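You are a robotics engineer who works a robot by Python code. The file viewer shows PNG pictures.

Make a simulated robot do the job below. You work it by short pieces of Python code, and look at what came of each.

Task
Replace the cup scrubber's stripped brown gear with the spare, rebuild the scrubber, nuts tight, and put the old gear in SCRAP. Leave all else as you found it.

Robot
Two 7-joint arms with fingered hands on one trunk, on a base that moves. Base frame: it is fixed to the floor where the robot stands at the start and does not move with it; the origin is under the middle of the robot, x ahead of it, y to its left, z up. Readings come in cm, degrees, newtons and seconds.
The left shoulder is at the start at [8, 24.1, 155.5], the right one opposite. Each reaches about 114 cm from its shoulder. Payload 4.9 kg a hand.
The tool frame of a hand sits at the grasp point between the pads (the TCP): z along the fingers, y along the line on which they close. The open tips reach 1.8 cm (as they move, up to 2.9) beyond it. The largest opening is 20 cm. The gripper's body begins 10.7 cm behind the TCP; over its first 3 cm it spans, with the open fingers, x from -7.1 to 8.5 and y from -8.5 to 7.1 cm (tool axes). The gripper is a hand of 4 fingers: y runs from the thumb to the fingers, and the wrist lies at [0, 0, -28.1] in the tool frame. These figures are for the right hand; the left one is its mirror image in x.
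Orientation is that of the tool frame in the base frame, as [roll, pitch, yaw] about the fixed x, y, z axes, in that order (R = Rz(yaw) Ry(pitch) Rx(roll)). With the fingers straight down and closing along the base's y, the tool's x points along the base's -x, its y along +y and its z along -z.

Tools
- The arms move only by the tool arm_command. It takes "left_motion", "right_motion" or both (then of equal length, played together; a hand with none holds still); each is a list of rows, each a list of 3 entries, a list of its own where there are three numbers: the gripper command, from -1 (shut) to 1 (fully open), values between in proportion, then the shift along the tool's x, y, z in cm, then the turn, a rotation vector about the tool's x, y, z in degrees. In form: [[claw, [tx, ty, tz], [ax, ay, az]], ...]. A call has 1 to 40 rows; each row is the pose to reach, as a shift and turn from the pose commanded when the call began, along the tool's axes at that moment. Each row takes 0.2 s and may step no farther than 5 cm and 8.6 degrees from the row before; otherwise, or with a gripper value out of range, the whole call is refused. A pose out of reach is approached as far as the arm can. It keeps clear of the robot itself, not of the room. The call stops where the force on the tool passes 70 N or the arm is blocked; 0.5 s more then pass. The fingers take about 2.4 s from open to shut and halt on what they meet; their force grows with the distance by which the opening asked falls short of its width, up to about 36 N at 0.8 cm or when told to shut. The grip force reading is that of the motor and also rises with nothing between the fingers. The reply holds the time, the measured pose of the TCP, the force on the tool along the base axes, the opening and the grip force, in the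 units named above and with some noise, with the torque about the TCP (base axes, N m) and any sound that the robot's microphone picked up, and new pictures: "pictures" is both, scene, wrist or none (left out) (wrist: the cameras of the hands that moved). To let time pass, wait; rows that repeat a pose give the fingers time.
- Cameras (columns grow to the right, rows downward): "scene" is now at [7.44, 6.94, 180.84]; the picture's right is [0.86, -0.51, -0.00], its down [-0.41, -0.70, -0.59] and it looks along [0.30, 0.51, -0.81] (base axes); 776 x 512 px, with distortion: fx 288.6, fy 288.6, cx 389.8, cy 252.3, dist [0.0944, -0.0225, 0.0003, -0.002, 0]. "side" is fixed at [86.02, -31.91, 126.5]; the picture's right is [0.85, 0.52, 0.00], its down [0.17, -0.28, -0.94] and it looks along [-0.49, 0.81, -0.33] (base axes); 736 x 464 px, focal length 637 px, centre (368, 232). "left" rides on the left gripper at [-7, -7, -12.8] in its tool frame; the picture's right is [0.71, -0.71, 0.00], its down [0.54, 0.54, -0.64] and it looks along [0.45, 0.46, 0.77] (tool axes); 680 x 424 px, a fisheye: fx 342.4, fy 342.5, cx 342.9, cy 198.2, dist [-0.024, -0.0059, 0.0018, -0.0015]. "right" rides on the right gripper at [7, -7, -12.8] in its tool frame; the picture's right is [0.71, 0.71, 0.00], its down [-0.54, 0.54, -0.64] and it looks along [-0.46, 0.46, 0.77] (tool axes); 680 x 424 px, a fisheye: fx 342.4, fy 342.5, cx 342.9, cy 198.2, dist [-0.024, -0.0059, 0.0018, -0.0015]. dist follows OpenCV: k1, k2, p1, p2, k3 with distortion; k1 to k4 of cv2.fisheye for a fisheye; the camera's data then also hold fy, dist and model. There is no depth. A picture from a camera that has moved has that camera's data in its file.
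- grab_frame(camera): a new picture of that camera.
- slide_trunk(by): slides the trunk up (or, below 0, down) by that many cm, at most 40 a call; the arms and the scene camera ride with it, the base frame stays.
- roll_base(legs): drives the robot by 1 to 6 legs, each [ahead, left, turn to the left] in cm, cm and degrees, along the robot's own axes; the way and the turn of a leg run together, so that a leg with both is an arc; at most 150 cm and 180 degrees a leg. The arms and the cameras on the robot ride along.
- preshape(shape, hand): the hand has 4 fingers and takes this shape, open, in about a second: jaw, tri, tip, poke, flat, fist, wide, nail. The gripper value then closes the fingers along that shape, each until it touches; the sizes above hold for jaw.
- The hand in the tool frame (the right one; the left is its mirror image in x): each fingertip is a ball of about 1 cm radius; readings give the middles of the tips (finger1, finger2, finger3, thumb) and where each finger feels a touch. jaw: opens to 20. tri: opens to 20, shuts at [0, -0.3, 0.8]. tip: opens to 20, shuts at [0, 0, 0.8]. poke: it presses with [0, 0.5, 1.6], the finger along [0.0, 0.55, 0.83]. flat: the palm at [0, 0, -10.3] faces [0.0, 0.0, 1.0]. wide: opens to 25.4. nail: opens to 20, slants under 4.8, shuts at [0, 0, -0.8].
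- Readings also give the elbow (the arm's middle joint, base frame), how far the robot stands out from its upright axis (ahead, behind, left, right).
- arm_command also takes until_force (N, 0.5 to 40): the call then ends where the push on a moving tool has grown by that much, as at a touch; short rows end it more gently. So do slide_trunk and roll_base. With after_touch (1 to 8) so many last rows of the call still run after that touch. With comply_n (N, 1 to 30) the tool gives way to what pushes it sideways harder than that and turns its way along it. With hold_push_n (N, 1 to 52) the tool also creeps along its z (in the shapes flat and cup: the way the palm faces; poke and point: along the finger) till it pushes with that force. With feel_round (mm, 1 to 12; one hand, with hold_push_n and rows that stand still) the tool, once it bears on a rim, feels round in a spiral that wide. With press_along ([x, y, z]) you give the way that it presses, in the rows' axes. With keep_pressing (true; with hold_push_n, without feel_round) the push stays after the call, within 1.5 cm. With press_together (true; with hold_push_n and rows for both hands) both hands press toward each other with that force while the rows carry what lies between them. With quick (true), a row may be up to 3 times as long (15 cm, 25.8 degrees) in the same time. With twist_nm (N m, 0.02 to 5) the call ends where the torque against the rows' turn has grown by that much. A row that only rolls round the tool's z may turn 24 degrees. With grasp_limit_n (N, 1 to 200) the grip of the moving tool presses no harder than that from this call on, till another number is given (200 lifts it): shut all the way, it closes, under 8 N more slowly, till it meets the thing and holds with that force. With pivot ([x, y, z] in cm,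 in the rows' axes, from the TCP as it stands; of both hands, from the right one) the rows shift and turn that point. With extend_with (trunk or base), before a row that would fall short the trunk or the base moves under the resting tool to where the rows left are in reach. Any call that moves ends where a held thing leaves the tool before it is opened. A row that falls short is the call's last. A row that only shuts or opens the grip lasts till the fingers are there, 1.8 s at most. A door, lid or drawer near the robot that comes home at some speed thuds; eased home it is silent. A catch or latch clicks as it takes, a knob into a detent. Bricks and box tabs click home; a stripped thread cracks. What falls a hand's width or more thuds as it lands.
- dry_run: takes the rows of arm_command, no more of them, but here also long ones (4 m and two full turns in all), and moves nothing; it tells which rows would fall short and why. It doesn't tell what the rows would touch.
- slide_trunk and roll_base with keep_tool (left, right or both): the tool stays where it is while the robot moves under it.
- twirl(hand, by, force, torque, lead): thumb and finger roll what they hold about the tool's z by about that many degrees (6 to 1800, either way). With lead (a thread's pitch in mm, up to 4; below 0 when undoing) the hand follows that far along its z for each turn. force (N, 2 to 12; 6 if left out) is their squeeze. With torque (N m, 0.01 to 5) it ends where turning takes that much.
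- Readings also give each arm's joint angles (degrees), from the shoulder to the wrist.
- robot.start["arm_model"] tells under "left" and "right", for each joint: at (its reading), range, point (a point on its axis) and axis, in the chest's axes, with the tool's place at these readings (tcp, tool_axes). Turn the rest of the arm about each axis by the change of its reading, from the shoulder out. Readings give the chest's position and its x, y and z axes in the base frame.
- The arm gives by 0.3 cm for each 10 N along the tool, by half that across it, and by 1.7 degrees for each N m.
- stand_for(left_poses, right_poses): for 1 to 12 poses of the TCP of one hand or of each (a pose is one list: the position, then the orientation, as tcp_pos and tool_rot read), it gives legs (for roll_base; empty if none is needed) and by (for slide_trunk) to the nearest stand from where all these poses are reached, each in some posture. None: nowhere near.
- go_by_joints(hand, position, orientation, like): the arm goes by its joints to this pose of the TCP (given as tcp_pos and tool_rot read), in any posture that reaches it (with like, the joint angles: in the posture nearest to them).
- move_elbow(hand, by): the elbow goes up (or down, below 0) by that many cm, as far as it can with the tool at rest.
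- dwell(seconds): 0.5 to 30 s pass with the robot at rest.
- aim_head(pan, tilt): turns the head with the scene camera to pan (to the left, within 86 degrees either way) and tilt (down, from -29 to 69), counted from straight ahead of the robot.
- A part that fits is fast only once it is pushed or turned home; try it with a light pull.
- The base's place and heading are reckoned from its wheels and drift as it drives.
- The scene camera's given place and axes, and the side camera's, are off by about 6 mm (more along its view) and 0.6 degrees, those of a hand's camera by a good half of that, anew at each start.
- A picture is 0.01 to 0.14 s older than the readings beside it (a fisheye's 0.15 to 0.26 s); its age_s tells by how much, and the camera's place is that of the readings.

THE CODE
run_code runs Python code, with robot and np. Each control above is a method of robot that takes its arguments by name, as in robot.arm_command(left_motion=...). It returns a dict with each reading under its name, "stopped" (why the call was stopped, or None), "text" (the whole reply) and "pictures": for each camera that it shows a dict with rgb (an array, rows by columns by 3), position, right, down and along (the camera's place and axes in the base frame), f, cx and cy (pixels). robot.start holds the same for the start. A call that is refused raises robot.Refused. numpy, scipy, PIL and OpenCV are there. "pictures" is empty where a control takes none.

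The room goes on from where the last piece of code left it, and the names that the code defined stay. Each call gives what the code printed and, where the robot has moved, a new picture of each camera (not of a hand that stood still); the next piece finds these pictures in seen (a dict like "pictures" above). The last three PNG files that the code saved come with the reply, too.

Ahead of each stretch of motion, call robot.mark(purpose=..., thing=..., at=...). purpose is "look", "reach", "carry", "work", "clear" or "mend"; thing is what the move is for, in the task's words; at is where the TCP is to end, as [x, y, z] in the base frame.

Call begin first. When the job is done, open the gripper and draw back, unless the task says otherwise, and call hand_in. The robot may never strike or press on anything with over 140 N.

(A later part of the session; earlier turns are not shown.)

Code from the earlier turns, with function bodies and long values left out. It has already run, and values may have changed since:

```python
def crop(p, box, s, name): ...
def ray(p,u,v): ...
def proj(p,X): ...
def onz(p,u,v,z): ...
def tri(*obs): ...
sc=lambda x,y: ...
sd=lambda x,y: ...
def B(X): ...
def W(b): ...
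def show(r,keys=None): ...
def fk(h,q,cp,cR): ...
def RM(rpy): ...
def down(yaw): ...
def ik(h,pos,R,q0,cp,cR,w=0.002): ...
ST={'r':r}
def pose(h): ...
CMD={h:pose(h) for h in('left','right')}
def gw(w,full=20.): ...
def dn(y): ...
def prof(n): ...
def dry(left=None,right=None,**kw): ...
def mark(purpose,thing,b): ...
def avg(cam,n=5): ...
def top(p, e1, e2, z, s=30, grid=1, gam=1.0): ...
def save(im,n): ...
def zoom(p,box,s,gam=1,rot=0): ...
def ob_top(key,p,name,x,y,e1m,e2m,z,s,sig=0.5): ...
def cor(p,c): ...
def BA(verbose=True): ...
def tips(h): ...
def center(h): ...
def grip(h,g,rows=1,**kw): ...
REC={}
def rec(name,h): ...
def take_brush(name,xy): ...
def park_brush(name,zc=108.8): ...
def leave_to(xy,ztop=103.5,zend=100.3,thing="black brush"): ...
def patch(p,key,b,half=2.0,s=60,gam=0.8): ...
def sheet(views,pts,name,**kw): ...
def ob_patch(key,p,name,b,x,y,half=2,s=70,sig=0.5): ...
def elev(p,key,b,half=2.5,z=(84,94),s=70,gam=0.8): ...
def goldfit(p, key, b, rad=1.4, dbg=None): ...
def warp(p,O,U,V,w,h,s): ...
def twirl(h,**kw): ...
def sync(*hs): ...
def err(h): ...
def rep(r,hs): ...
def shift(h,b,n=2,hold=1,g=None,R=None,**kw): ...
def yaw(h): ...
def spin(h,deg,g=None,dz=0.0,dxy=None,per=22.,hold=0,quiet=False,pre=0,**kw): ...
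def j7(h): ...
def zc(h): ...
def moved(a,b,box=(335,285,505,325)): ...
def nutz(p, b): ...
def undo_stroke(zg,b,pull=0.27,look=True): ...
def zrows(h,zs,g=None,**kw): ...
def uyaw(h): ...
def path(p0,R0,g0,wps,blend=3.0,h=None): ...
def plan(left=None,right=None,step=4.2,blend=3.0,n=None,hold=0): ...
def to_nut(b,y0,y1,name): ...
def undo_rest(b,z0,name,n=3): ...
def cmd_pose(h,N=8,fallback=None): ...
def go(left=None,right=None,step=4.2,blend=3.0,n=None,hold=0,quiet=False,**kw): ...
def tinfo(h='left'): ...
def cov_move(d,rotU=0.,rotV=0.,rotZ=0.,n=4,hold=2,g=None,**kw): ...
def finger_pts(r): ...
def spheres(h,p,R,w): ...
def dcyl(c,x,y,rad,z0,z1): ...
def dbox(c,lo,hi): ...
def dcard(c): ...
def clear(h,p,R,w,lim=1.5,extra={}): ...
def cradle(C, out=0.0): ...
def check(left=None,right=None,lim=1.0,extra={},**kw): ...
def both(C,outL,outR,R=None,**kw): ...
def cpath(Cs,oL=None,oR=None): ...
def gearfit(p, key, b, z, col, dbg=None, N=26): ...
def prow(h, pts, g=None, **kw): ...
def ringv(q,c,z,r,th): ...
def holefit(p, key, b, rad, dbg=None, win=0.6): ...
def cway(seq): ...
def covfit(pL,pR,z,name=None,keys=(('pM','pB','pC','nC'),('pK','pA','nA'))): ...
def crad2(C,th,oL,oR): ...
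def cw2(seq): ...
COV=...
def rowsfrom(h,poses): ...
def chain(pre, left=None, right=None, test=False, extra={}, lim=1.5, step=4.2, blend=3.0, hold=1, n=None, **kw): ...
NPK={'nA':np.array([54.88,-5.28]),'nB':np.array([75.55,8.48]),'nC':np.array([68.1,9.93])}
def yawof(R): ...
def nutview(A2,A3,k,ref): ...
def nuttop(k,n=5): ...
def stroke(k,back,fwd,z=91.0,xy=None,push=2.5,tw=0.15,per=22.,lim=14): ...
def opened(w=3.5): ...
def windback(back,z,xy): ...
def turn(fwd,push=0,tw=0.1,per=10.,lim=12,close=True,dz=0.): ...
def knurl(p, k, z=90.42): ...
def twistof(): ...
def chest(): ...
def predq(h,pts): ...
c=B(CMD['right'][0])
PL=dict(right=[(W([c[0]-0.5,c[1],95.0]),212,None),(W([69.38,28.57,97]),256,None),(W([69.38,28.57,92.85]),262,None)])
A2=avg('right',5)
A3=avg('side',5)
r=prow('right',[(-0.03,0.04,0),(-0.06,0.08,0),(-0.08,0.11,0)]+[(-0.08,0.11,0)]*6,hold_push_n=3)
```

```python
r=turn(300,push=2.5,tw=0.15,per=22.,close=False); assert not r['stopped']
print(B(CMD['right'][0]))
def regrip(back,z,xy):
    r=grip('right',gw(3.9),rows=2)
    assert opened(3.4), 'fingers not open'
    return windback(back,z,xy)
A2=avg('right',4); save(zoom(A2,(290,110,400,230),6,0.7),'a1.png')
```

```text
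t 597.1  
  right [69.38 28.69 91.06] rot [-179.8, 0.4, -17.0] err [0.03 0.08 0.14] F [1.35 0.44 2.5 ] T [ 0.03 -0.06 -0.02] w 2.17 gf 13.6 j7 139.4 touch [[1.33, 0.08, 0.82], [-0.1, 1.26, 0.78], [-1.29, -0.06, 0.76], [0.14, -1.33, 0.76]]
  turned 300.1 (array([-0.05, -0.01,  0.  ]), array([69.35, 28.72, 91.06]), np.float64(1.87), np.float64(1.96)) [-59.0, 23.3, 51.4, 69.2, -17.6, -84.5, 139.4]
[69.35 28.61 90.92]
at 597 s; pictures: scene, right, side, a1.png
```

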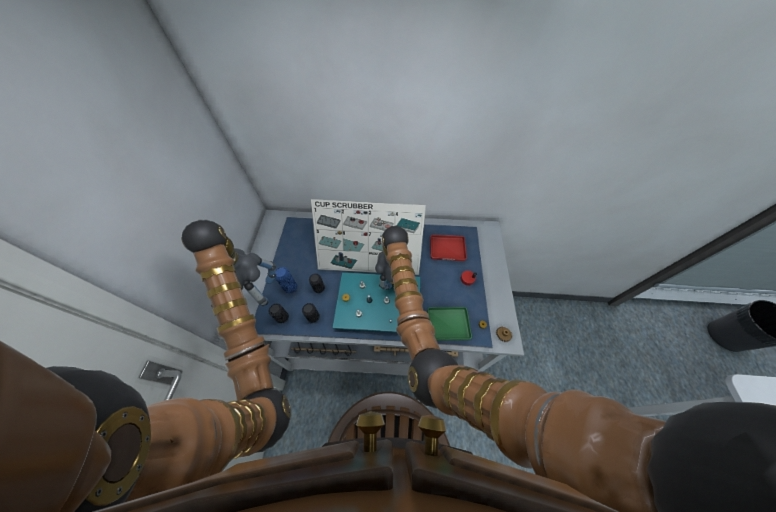

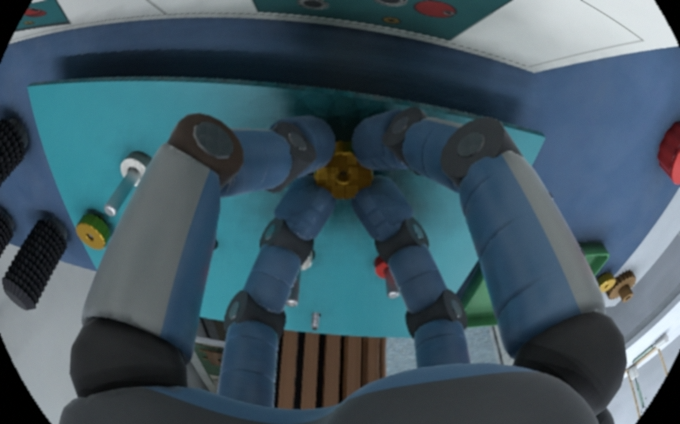

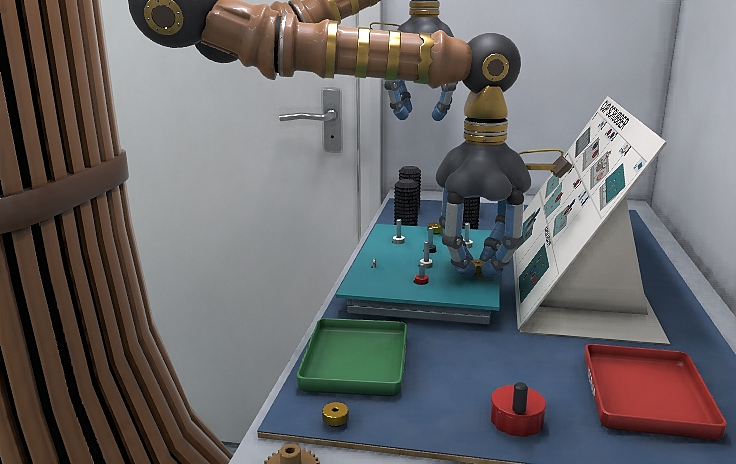

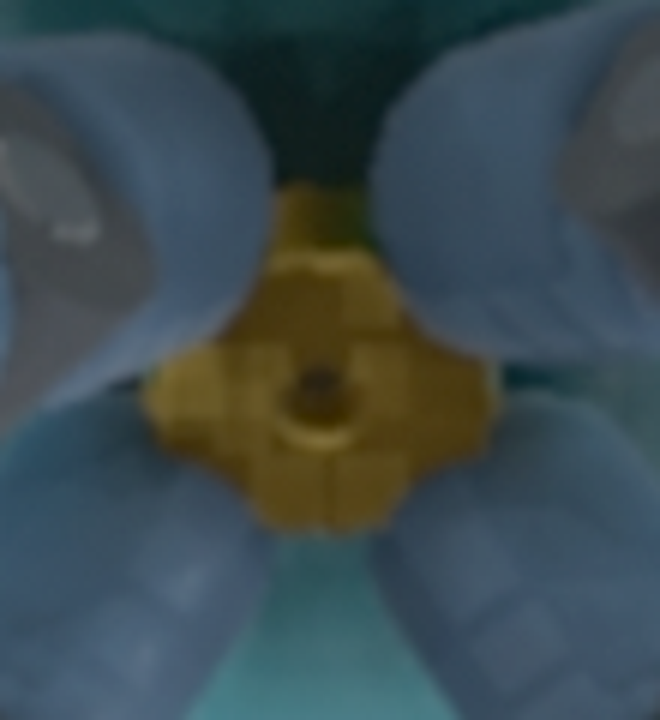

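```python
r=regrip(312,91.08,(69.37,28.62)); print(r['right_joint angles'])
r=turn(300,tw=0.15,per=22.,lim=14,dz=-0.08); assert not r['stopped']
r=regrip(300,91.03,(69.37,28.62)); print(r['right_joint angles'])
r=turn(300,tw=0.12,per=22.,lim=14,dz=-0.08)
A2=avg('right',4); save(zoom(A2,(290,110,400,230),6,0.7),'a1.png')
```

```text
t 598.5  
  right [69.29 28.59 90.95] rot [-179.9, 0.4, -16.7] err [-0.06 -0.02  0.03] F [0.9  0.17 1.06] T [ 0.01 -0.01  0.01] w 4.04 gf 0.0 j7 139.2 touch None
  centre [ 0.01 -0.01  0.  ] [69.3  28.59 90.95] 3.77 3.85
t 602.4  
  right [69.48 28.57 91.19] rot [-179.9, 0.2, -64.6] err [ 0.08 -0.04  0.08] F [ 0.41 -0.05  0.1 ] T [ 0.05  0.02 -0.02] w 4.04 gf 0.1 j7 -158.8 touch None
[-24.8, 17.4, -1.2, 69.7, 0.4, -86.8, -158.8]
t 603.9  
  right [69.36 28.59 91.09] rot [180.0, 0.1, -64.7] err [-0.04 -0.03 -0.02] F [0.04 0.39 0.24] T [ 0.01 -0.    0.01] w 2.31 gf 9.6 j7 -158.7 touch [[1.19, -0.04, 0.63], [-0.03, 1.3, 0.8], [-1.45, -0.14, 0.8], [0.05, -1.35, 0.73]]
  centre [-0.03  0.    0.  ] [69.36 28.61 91.09] 2.11 2.08
t 607.7  
  right [69.38 28.6  90.95] rot [-180.0, 0.0, -5.0] err [-0.   -0.01 -0.04] F [ 3.27  1.51 -0.2 ] T [ 0.04 -0.05  0.01] w 2.34 gf 13.8 j7 129.0 touch [[1.23, 0.04, 0.74], [-0.01, 1.28, 0.69], [-1.43, -0.18, 0.81], [0.12, -1.3, 0.7]]
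  turned 300.3 (array([-0.08,  0.  ,  0.  ]), array([69.31, 28.64, 90.95]), np.float64(2.0), np.float64(2.1)) [-57.3, 22.4, 47.7, 69.1, -16.4, -84.5, 129.0]
t 609.1  
  right [69.25 28.59 90.94] rot [-180.0, -0.1, -4.7] err [-0.13 -0.02 -0.05] F [ 1.01  0.23 -0.06] T [-0.03  0.01 -0.01] w 3.97 gf 0.1 j7 128.7 touch None
  centre [-0.01  0.    0.  ] [69.23 28.6  90.94] 3.77 3.82
t 613.0  
  right [69.38 28.66 91.29] rot [-179.9, 0.0, -64.4] err [0.01 0.08 0.22] F [-0.14 -0.91 -0.1 ] T [-0.01  0.03  0.05] w 3.97 gf 0.0 j7 -159.2 touch None
[-25.7, 17.5, -0.1, 69.4, 0.0, -86.7, -159.2]
t 614.7  
  right [69.35 28.64 91.24] rot [-179.9, 0.0, -64.5] err [-0.02  0.06  0.17] F [-0.48  0.08  0.16] T [0.03 0.04 0.02] w 2.45 gf 11.5 j7 -159.1 touch [[1.27, 0.1, 0.8], [-0.12, 1.4, 0.77], [-1.49, -0.15, 0.78], [0.03, -1.41, 0.79]]
  centre [-0.04 -0.01  0.  ] [69.36 28.68 91.24] 2.29 2.19
t 618.4  
  right [69.4  28.59 91.02] rot [-179.8, 0.4, -5.0] err [ 0.04 -0.01  0.02] F [-0.4   0.91 -0.4 ] T [0.07 0.02 0.01] w 2.47 gf 14.3 j7 128.5 touch [[1.29, 0.21, 0.65], [-0.18, 1.28, 0.8], [-1.45, -0.23, 0.8], [0.15, -1.43, 0.79]]
  turned 300.5 (array([ 0.01, -0.08,  0.  ]), array([69.44, 28.66, 91.02]), np.float64(2.14), np.float64(2.06)) [-57.0, 22.6, 47.9, 69.0, -16.2, -84.8, 128.5]
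at 618 s; pictures: scene, right, side, a1.png
```

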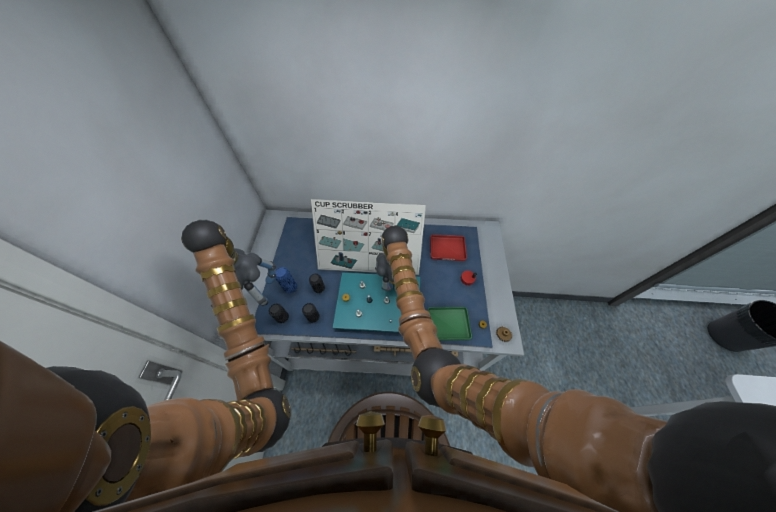

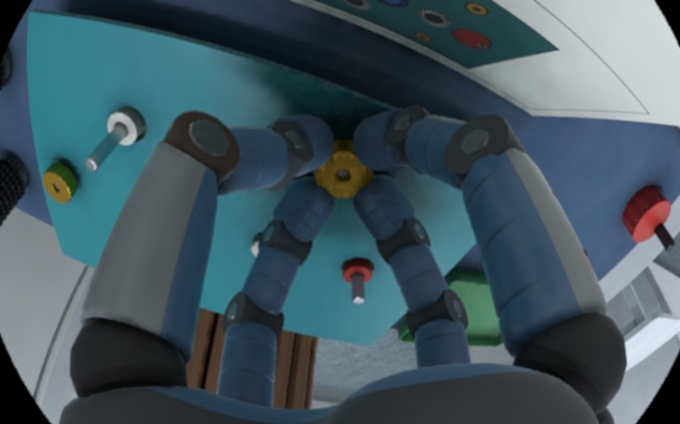

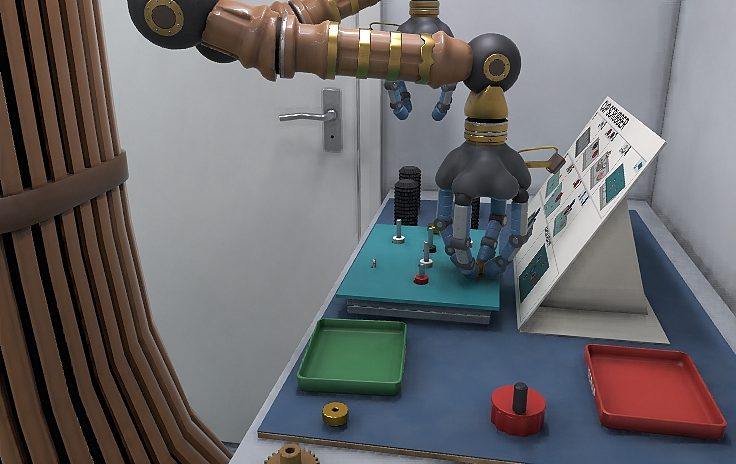

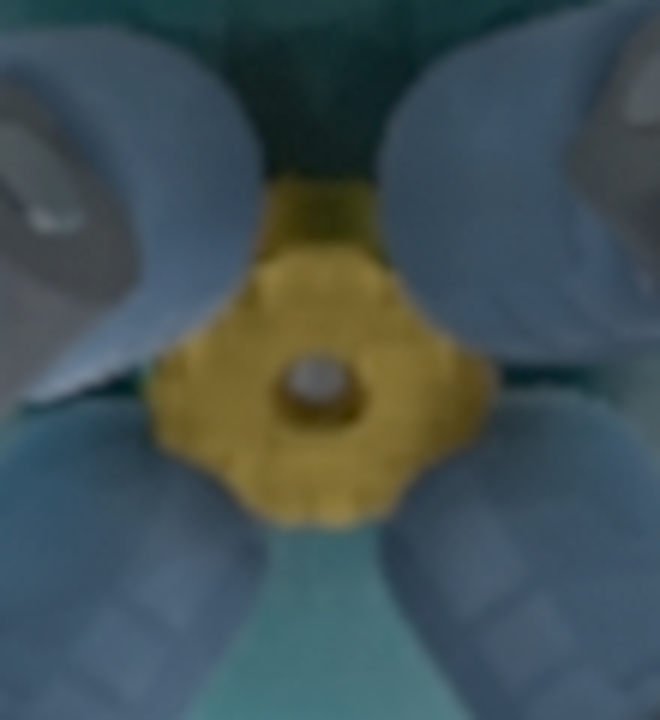

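```python
r=regrip(300,90.85,(69.37,28.62)); print(r['right_joint angles'])
r=turn(310,tw=0.1,per=9.8,lim=12,dz=-0.03)
A2=avg('right',4); save(zoom(A2,(290,110,400,230),6,0.7),'a1.png')
```

```text
t 619.9  
  right [69.41 28.6  91.04] rot [-179.8, 0.4, -4.8] err [ 0.05 -0.    0.04] F [ 0.1   0.26 -0.22] T [0.01 0.01 0.  ] w 3.81 gf 0.2 j7 128.4 touch None
  centre [0.02 0.   0.  ] [69.43 28.59 91.04] 3.84 3.79
t 623.8  
  right [69.3  28.58 90.78] rot [179.9, 0.0, -64.6] err [-0.1  -0.06 -0.01] F [-0.45  0.5   0.4 ] T [-0.01  0.01  0.  ] w 3.85 gf 0.1 j7 -158.6 touch None
[-24.4, 17.7, -1.9, 68.6, 0.6, -86.2, -158.6]
t 625.1  
  right [69.46 28.55 90.86] rot [179.9, 0.1, -64.7] err [ 0.06 -0.09  0.07] F [0.53 0.32 0.53] T [ 0.   -0.04 -0.03] w 2.07 gf 8.4 j7 -158.4 touch [[1.31, -0.14, 0.85], [0.15, 1.43, 0.81], [-1.49, 0.26, 0.87], [-0.13, -1.33, 0.81]]
  centre [-0.1  0.1  0. ] [69.34 28.64 90.86] 2.17 2.17
t 632.0 STOP: stopped in row 32 (right hand): the torque grew by the amount asked; the commanded pose is now the measured on 
  right [69.35 28.63 90.83] rot [-179.5, 0.4, 9.1] err [ 0.01 -0.03  0.1 ] F [-0.04  2.38  0.  ] T [-0.02  0.02  0.14] w 2.02 gf 11.7 j7 115.6 touch [[1.24, -0.11, 0.77], [0.0, 1.27, 0.74], [-1.22, 0.12, 0.87], [-0.05, -1.21, 0.79]]
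  turned 286.2 (array([0.01, 0.04, 0.  ]), array([69.35, 28.58, 90.83]), np.float64(1.96), np.float64(1.92)) [-54.5, 21.8, 43.8, 68.4, -14.2, -84.7, 115.6]
at 632 s; pictures: scene, right, side, a1.png
```

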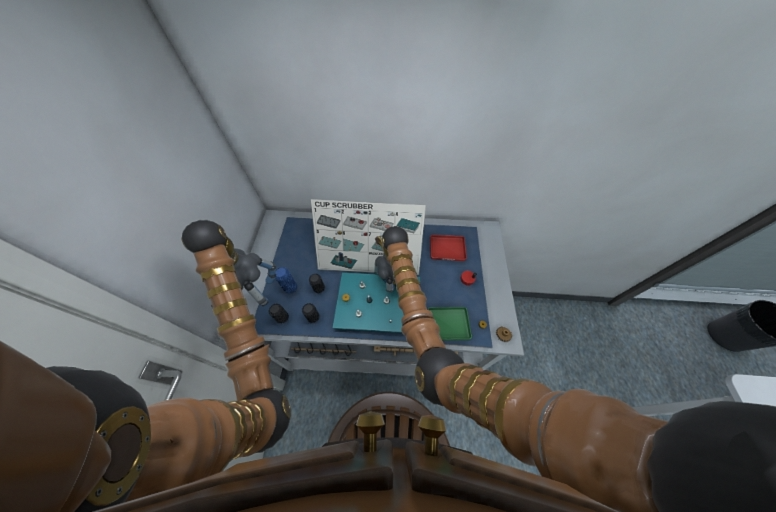

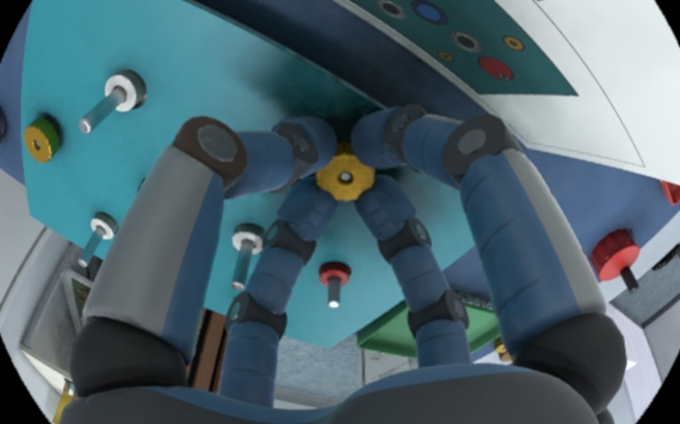

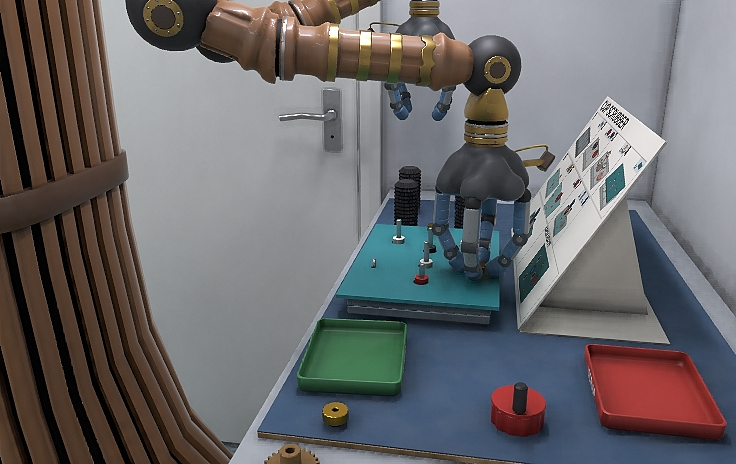

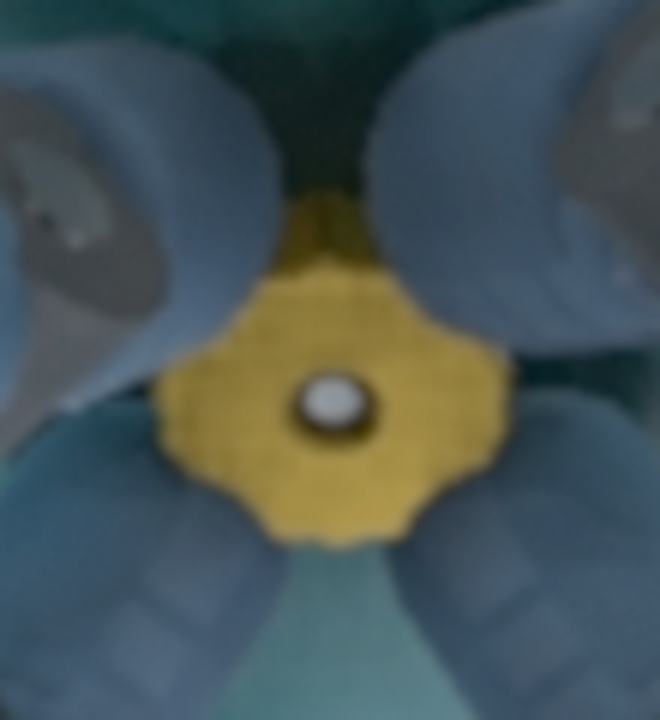

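```python
def snug(tw=0.09):
    y0=yawof(pose('right')[1])
    r=robot.arm_command(right_motion=[[-1,[0,0,0],[0,0,a]] for a in (1.5,3,4.5,6,7.5,9,10.5,12,12,12)],twist_nm=tw); ST['r']=r; sync('right'); rep(r,['right'])
    print('turned',round(y0-yawof(pose('right')[1]),1),[k for k in r if 'sound' in k], 'sound' in r['text'] or 'heard' in r['text']); return r
r=snug(0.09)
```

```text
t 633.2 STOP: stopped in row 4 (right hand): the torque grew by the amount asked; the commanded pose is now the measured one 
  right [69.33 28.64 90.81] rot [-179.7, 0.7, 5.9] err [-0.03 -0.04  0.13] F [0.87 0.3  0.3 ] T [ 0.02 -0.03  0.21] w 2.03 gf 12.5 j7 118.8 touch [[1.21, -0.1, 0.78], [0.04, 1.31, 0.83], [-1.26, 0.09, 0.92], [-0.02, -1.19, 0.73]]
turned 3.2 [] False
at 633 s; pictures: scene, right, side
```

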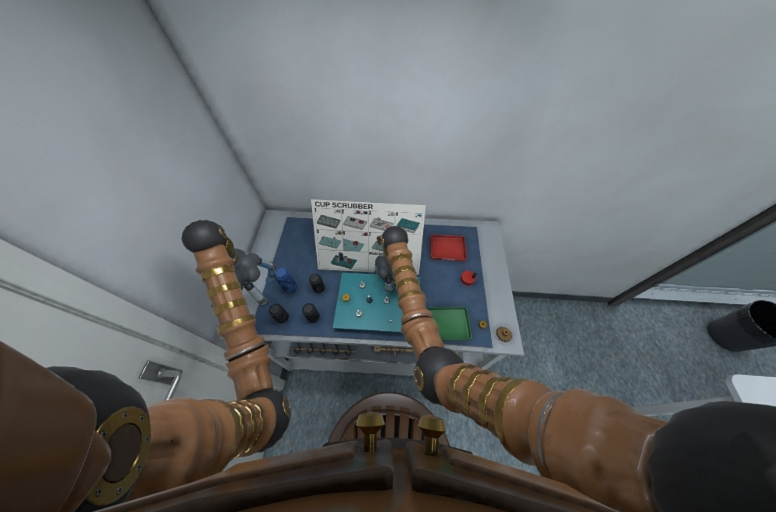

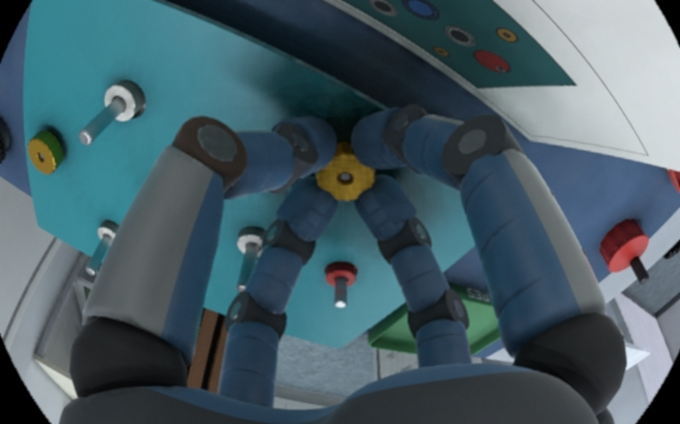

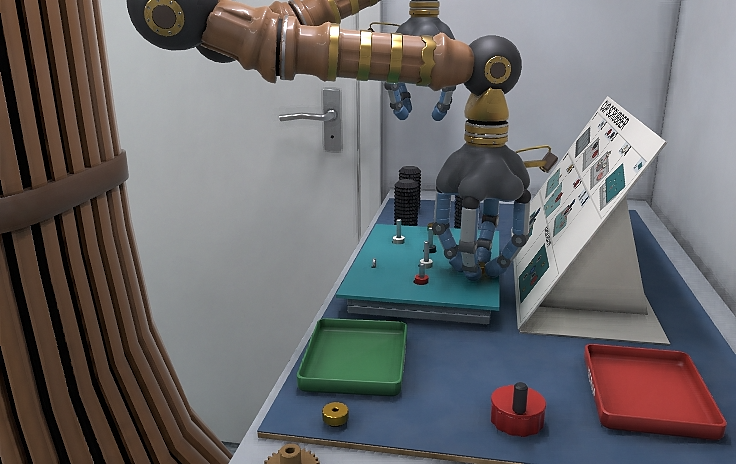

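```python
mark('clear','nut',[69.35,28.6,96.5])
r=grip('right',gw(4.1),rows=2); print(opened(3.4))
rec('nB_tight','right')
c=B(CMD['right'][0]); print(uyaw('right'))
OLDG={'old':lambda c:np.hypot(max(np.hypot(c[0]-52.4,c[1]+12.95)-2.8,0),max(c[2]-86.9,0))}
PL=dict(right=[(W([c[0],c[1],96.5]),-5,None),(W([63,12,97]),65,None),(W([*NPK['nA'],94.5]),125,None),(W([*NPK['nA'],87.1]),135,None)])
check(**PL,extra={**COV,**OLDG},lim=2.5); dry(**PL)
print(predq('right',[([63,12,97],65),([*NPK['nA'],87.1],135)]))
```

```text
t 634.6  
  right [69.33 28.62 90.83] rot [-179.8, 0.5, 5.5] err [-0.03 -0.06  0.15] F [0.32 0.19 0.05] T [-0.01 -0.01  0.02] w 4.13 gf 0.1 j7 119.1 touch None
  centre [ 0.05 -0.    0.  ] [69.38 28.61 90.83] 3.85 3.99
True
-15.908500724239797
23 rows; near: {('right', 'pA'): 1.44, ('right', 'studnB'): 1.71, ('right', 'cover'): 0.81, ('right', 'green'): 1.02, ('right', 'old'): 0.92, ('right', 'mat'): 0.12, ('right', 'bench'): 0.77} hand-hand 30.1
23 rows; every row is in reach
right fingertips at the last pose, as now bent (base frame): [[50.3, 16.3, 86.3], [54.3, 17.8, 86.3], [55.8, 14.0, 86.3], [51.8, 12.3, 86.3]]
(array([-67., -18.,  60.,  92.,  16., -83., -38.]), np.float64(0.0))
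at 635 s; pictures: scene, right, side
```

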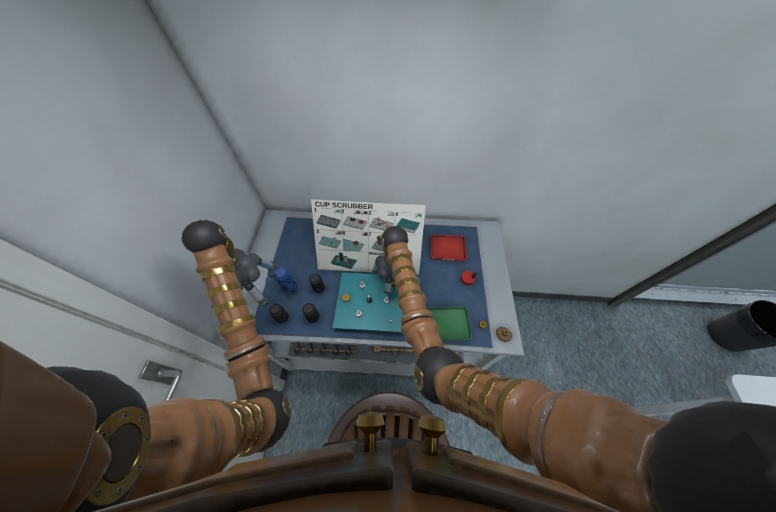

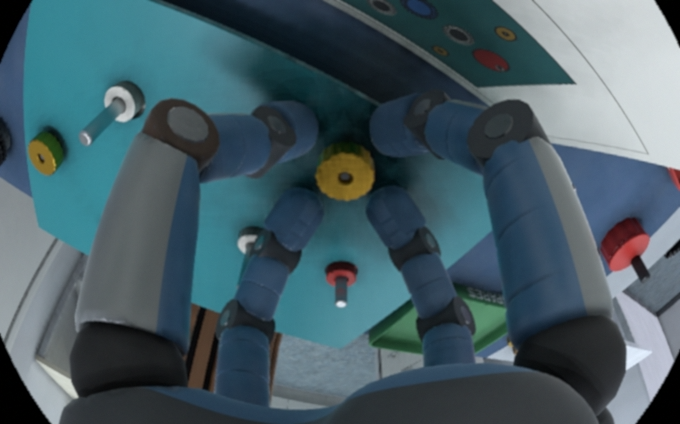

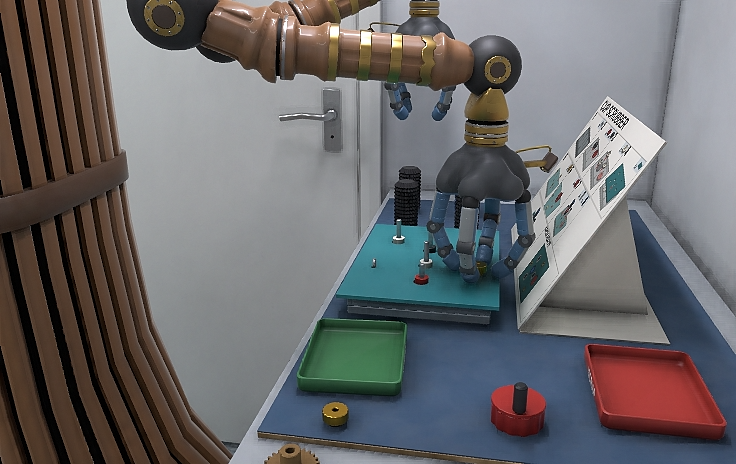

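```python
mark('reach','nut',[*NPK['nA'],87.05])
PL['right'][-1]=(W([*NPK['nA'],87.15]),135,None)
r=go(**PL,hold=1); print(r['right_joint angles'],r['right_elbow'])
A2=avg('right',3); dbg=[]; f=goldfit(A2,'right',[*NPK['nA'],86.52],dbg=dbg); print(f); save(np.hstack(dbg),'a1.png')
m=B(pose('right')[0])
if not r['stopped'] and np.hypot(*(f[:2]-m[:2]))<0.3 and 86.85<m[2]<87.22:
    r=grip('right',-1,rows=2,grasp_limit_n=14); tinfo('right')
```

```text
t 640.5  
  right [54.87 -5.17 87.16] rot [180.0, 0.0, 156.4] err [-0.01  0.11  0.01] F [ 0.68  0.38 -0.1 ] T [0.01 0.03 0.02] w 4.13 gf 0.1 j7 -47.5 touch None
[-45.7, -11.4, 47.3, 93.0, 8.3, -85.2, -47.5] [14.0, 2.39, 122.84]
[55.029 -4.988  1.439]
t 642.0  
  right [54.86 -5.17 87.14] rot [180.0, 0.0, 156.4] err [-0.02  0.11 -0.01] F [-0.12 -0.18  0.09] T [-0.01  0.03 -0.01] w 2.39 gf 9.7 j7 -47.5 touch [[1.18, 0.02, 0.65], [-0.16, 1.3, 0.77], [-1.43, -0.15, 0.72], [0.1, -1.25, 0.74]]
  centre [-0.15  0.01  0.  ] [54.97 -5.27 87.14] 2.09 2.1
  tips [[1.9, 0.06, 0.7], [0.07, 2.06, 0.76], [-2.19, -0.05, 0.81], [0.03, -2.04, 0.72]]
  touch world [[54.04, -4.32, 86.49], [55.89, -4.36, 86.37], [55.77, -6.29, 86.42], [53.91, -5.99, 86.4]]
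at 642 s; pictures: scene, right, side, a1.png
```

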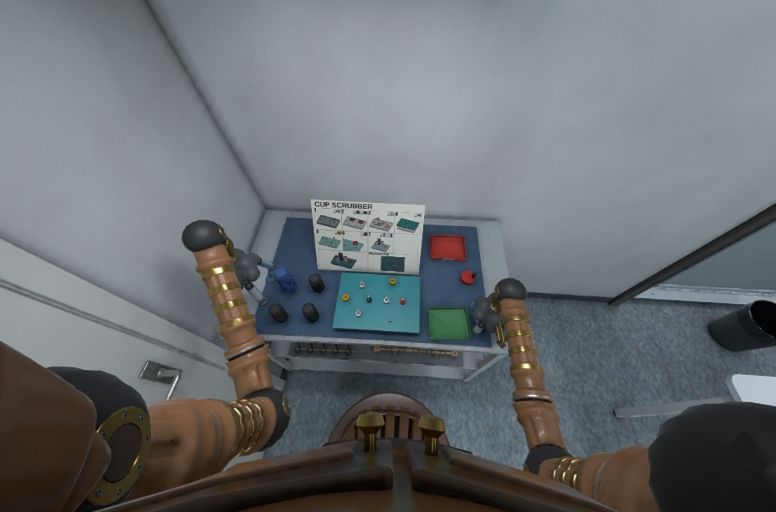

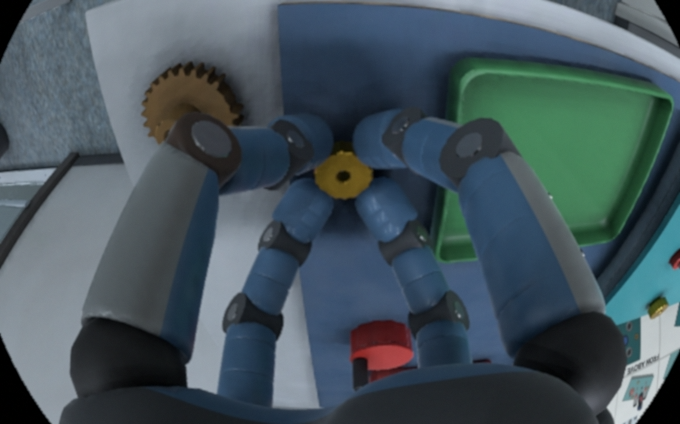

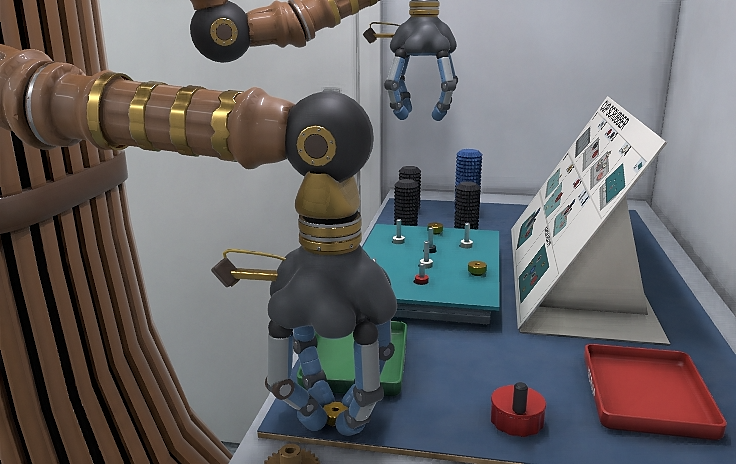

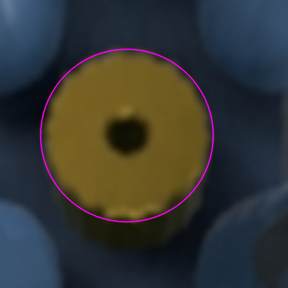

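```python
c=B(CMD['right'][0])
for y in(255,265,275): print(y,predq('right',[([c[0],c[1],95],150),([54,12,96],210),([53.7,29,96],y),([53.7,29,93],y)]))
y=262; t=np.array([53.72,29.02])-B(dn(y)@np.array([-0.12,0.02,0]))[:2]; print(t)
PL=dict(right=[(W([c[0],c[1],95.0]),150,None),(W([*t,97]),y-10,None),(W([*t,92.85]),y,None)])
check(**PL,extra={**COV,**OLDG},lim=2.5,step=3.6,blend=2.0); dry(**PL,step=3.6,blend=2.0)
```

```text
255 (array([ -72.,   -0.,   37.,   94.,    0.,  -94., -131.]), np.float64(0.0))
265 (array([ -72.,   -0.,   37.,   94.,    0.,  -94., -141.]), np.float64(0.0))
275 (array([ -72.,   -0.,   37.,   94.,    0.,  -94., -151.]), np.float64(0.0))
[53.72 28.9 ]
22 rows; near: {('right', 'mat'): 1.05, ('right', 'bench'): 1.7, ('right', 'green'): 1.64, ('right', 'old'): 1.58, ('right', 'studnA'): 1.41, ('right', 'cover'): 1.96} hand-hand 29.1
22 rows; every row is in reach
right fingertips at the last pose, as now bent (base frame): [[40.0, 44.6, 92.2], [37.6, 46.0, 92.1], [39.1, 48.6, 92.1], [41.5, 47.0, 92.2]]
at 642 s; pictures: scene, side
```

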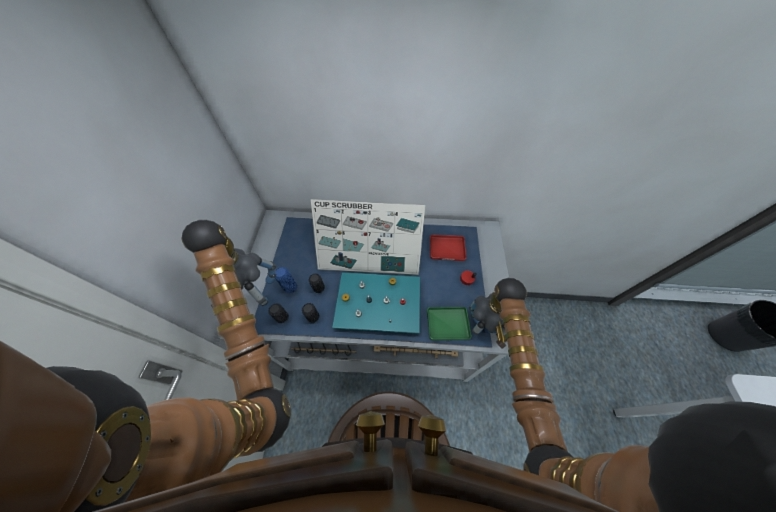

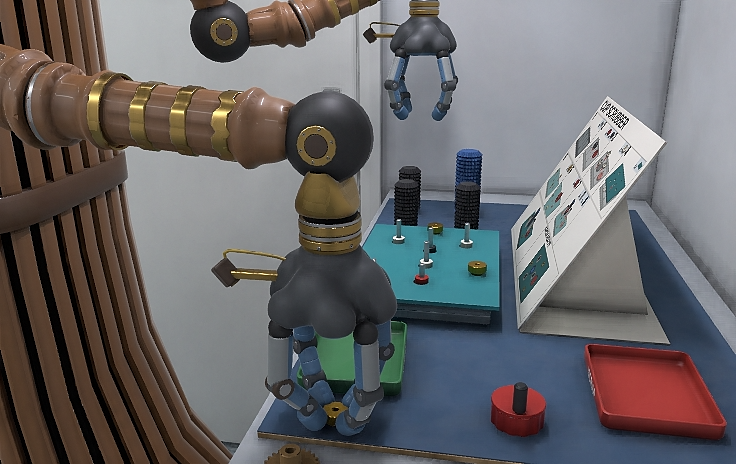

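```python
y=275; t=np.array([53.72,29.03])-B(dn(y)@np.array([-0.11,0.02,0]))[:2]
mark('carry','nut',[*t,91.3])
PL=dict(right=[(W([c[0],c[1],95.0]),152,None),(W([*t,97]),y-9,None),(W([*t,92.85]),y,None)])
r=go(**PL,step=4.0,blend=2.0,hold=2)
print(center('right'), r['right_joint angles'])
A2=avg('right',5); A3=avg('side',5)
nutview(A2,A3,'nA',REC['nA_above']['pic'])
```

```text
t 647.0  
  right [53.58 29.2  92.85] rot [179.9, 0.0, -63.9] err [-0.17  0.28  0.  ] F [ 0.48  0.23 -0.6 ] T [-0.01 -0.01 -0.02] w 2.21 gf 14.1 j7 -150.1 touch [[1.22, 0.06, 0.7], [-0.06, 1.23, 0.88], [-1.38, -0.11, 0.69], [0.07, -1.28, 0.82]]
(array([-0.15,  0.  ,  0.  ]), array([53.57, 29.35, 92.85]), np.float64(2.07), np.float64(1.96)) [-77.4, -1.0, 41.9, 94.6, 0.7, -93.8, -150.1]
at 647 s; pictures: scene, right, side, a1.png, a2.png
```

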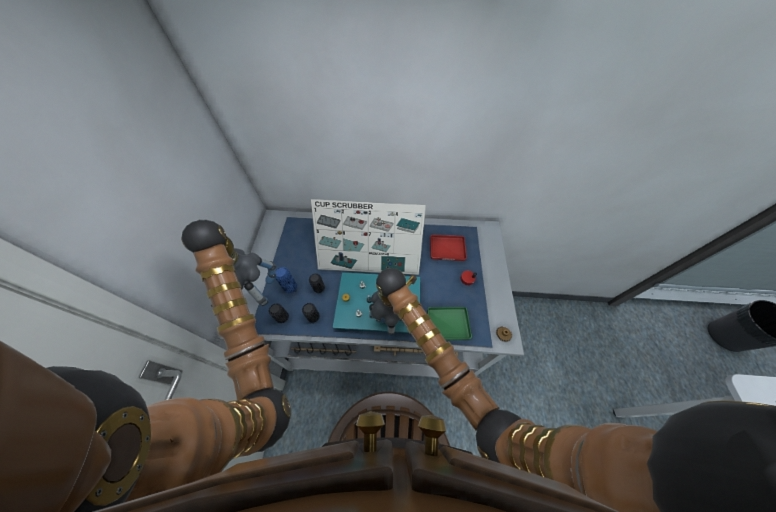

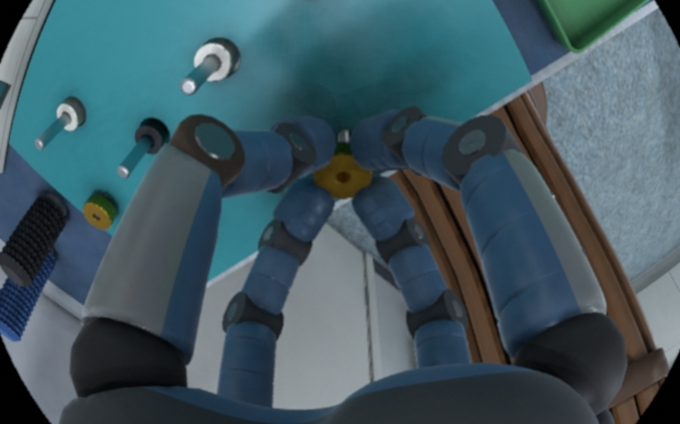

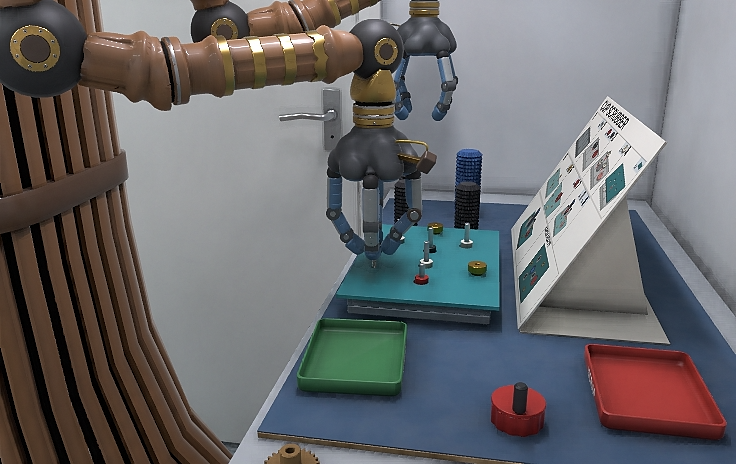

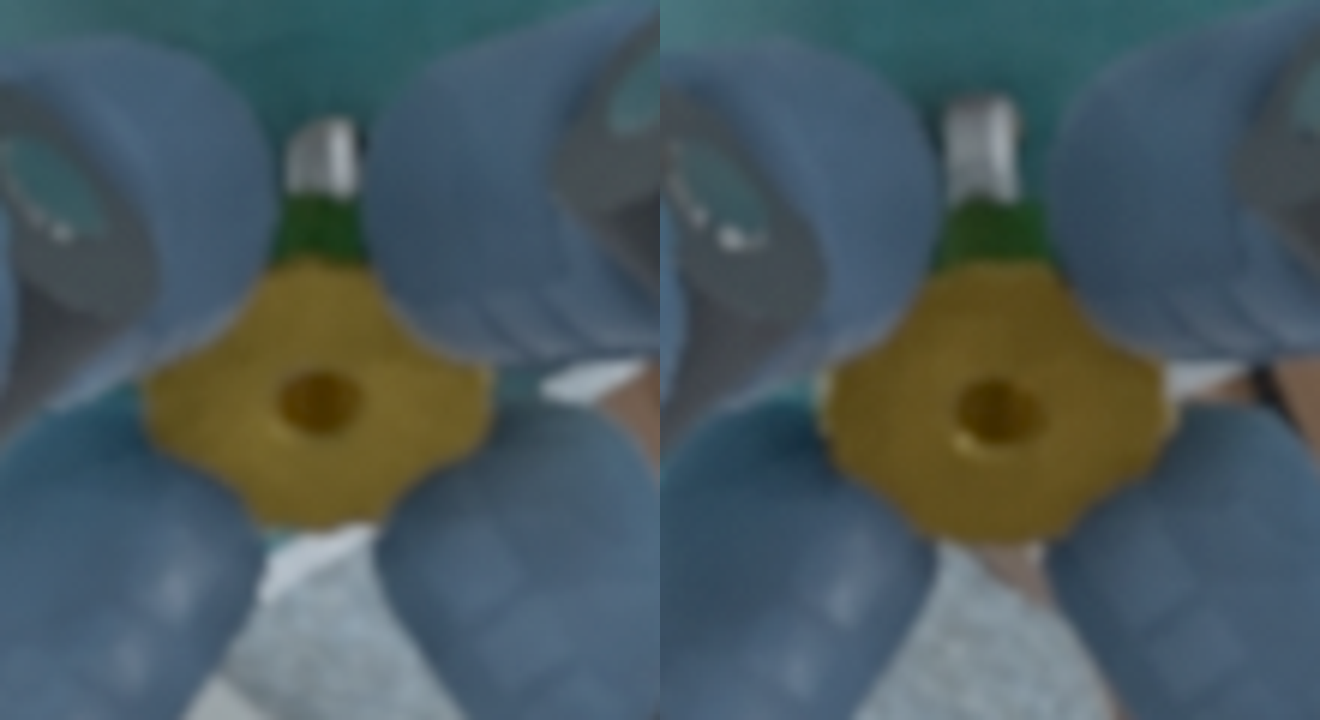

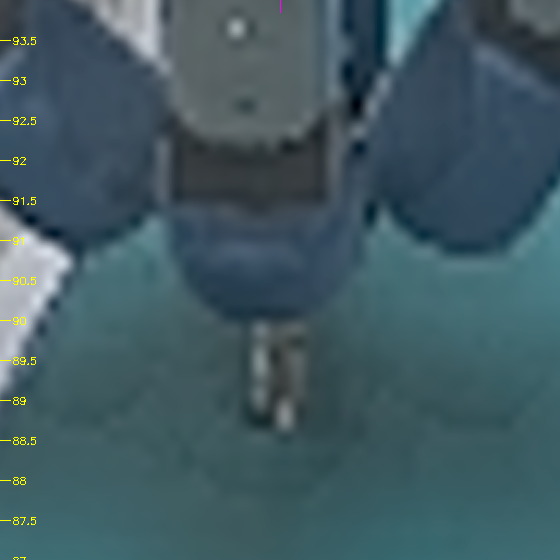

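```python
r=prow('right',[(0.07,-0.13,-0.1),(0.11,-0.21,-0.25),(0.11,-0.21,-0.3)])
print(center('right'))
m=center('right')[1][:2]; e=np.array([53.72,29.03])-m; print(e)
```

```text
t 648.0  
  right [53.94 28.88 92.5 ] rot [179.9, 0.0, -63.9] err [ 0.06  0.16 -0.08] F [ 0.08  1.04 -1.1 ] T [ 0.02 -0.01  0.01] w 2.21 gf 13.5 j7 -150.4 touch [[1.2, 0.02, 0.67], [-0.08, 1.37, 0.8], [-1.35, -0.11, 0.72], [0.12, -1.3, 0.82]]
(array([-0.15,  0.  ,  0.  ]), array([53.93, 29.02, 92.5 ]), np.float64(2.07), np.float64(1.96))
[-0.21  0.01]
at 648 s; pictures: scene, side
```

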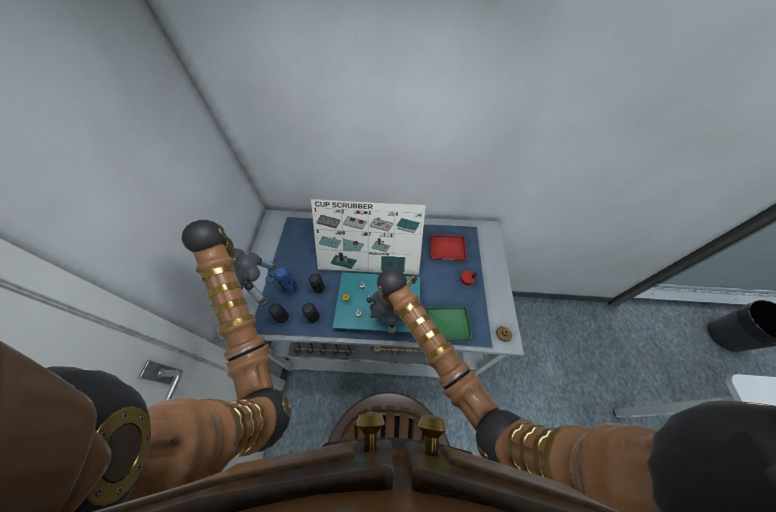

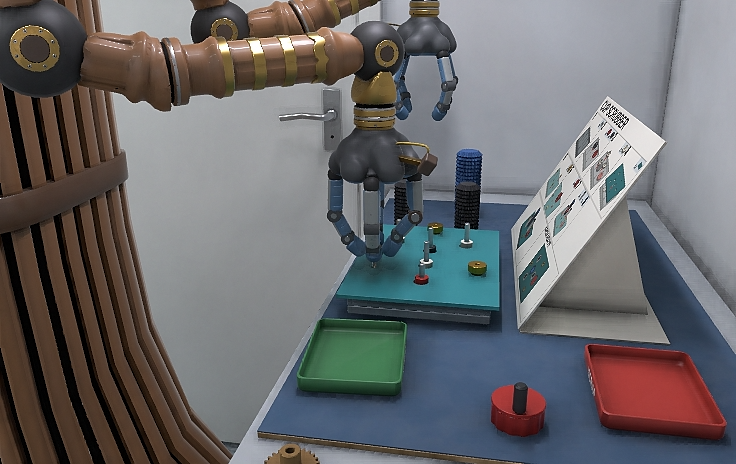

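```python
mark('work','nut',[53.72,28.92,91.25])
r=prow('right',[(-0.04,0,0),(-0.08,0,0),(-0.11,0,0),(-0.13,0,0)]+[(-0.13,0,0)]*6,hold_push_n=3)
print(center('right'))
```

```text
t 650.2  
  right [53.66 28.85 91.78] rot [179.9, 0.0, -63.9] err [-0.05  0.12  0.01] F [ 0.84  0.8  -0.25] T [ 0.01  0.03 -0.01] w 2.26 gf 13.8 j7 -150.4 touch [[1.22, 0.04, 0.68], [-0.12, 1.22, 0.67], [-1.42, -0.04, 0.67], [0.09, -1.31, 0.75]]
(array([-0.11,  0.  ,  0.  ]), array([53.65, 28.96, 91.78]), np.float64(2.0), np.float64(1.96))
at 650 s; pictures: scene, right, side
```

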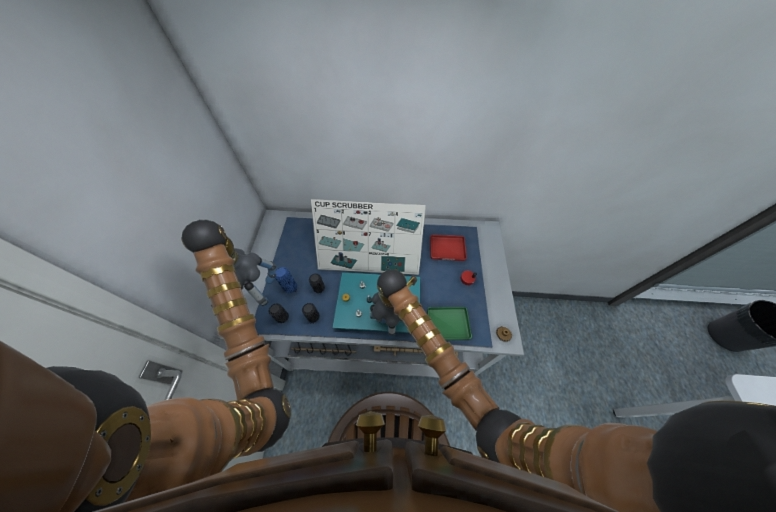

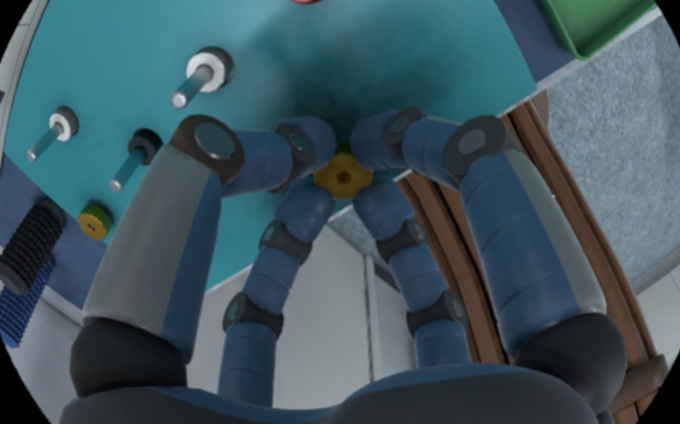

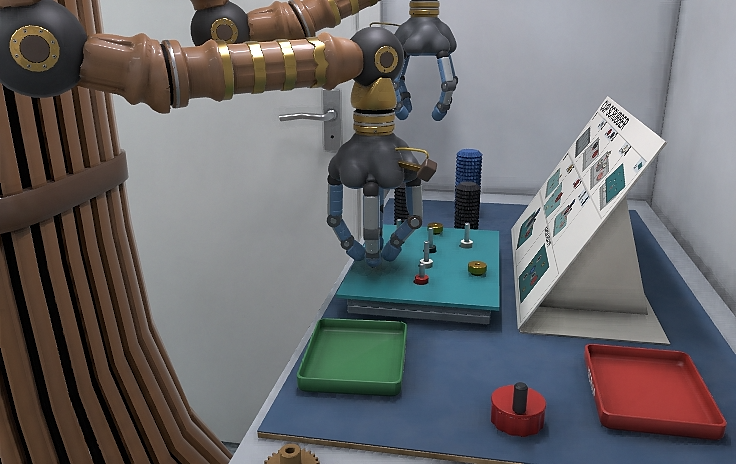

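```python
r=prow('right',[(0,0.04,-0.2),(0,0.07,-0.38),(0,0.09,-0.5)],until_force=3)
assert B(pose('right')[0])[2]<91.45
y0=yawof(pose('right')[1]); c=B(CMD['right'][0])
r=spin('right',298,hold=1,twist_nm=0.15,hold_push_n=2.5,dxy=np.array([53.72,29.0])-c[:2]); print(center('right'),r['right_joint angles'],r['right_elbow'])
A2=avg('right',4); save(zoom(A2,(290,110,400,230),6,0.7),'a1.png')
```

```text
t 651.8 STOP: stopped in row 3 (right hand): the force on the tool changed by as much as was asked; the commanded pose now l 
  right [53.63 28.9  91.11] rot [180.0, 0.0, -63.9] err [-0.08  0.06 -0.06] F [ 0.35  2.01 -0.7 ] T [ 0.04 -0.01  0.02] w 2.25 gf 13.9 j7 -150.4 touch [[1.25, -0.1, 0.74], [-0.12, 1.35, 0.66], [-1.38, -0.09, 0.64], [0.14, -1.27, 0.83]]
t 656.8  
  right [53.68 28.97 91.02] rot [-179.8, 0.1, -2.2] err [-0.04  0.07  0.09] F [2.49 0.32 2.2 ] T [-0.   -0.03  0.04] w 2.29 gf 14.2 j7 147.6 touch [[1.25, -0.12, 0.75], [-0.06, 1.34, 0.66], [-1.49, -0.03, 0.7], [0.1, -1.41, 0.84]]
(array([-0.06, -0.02,  0.  ]), array([53.63, 29.01, 91.02]), np.float64(1.9), np.float64(1.93)) [-62.5, -0.8, 27.7, 92.1, 0.5, -91.1, 147.6] [16.03, 11.99, 122.39]
at 657 s; pictures: scene, right, side, a1.png
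```

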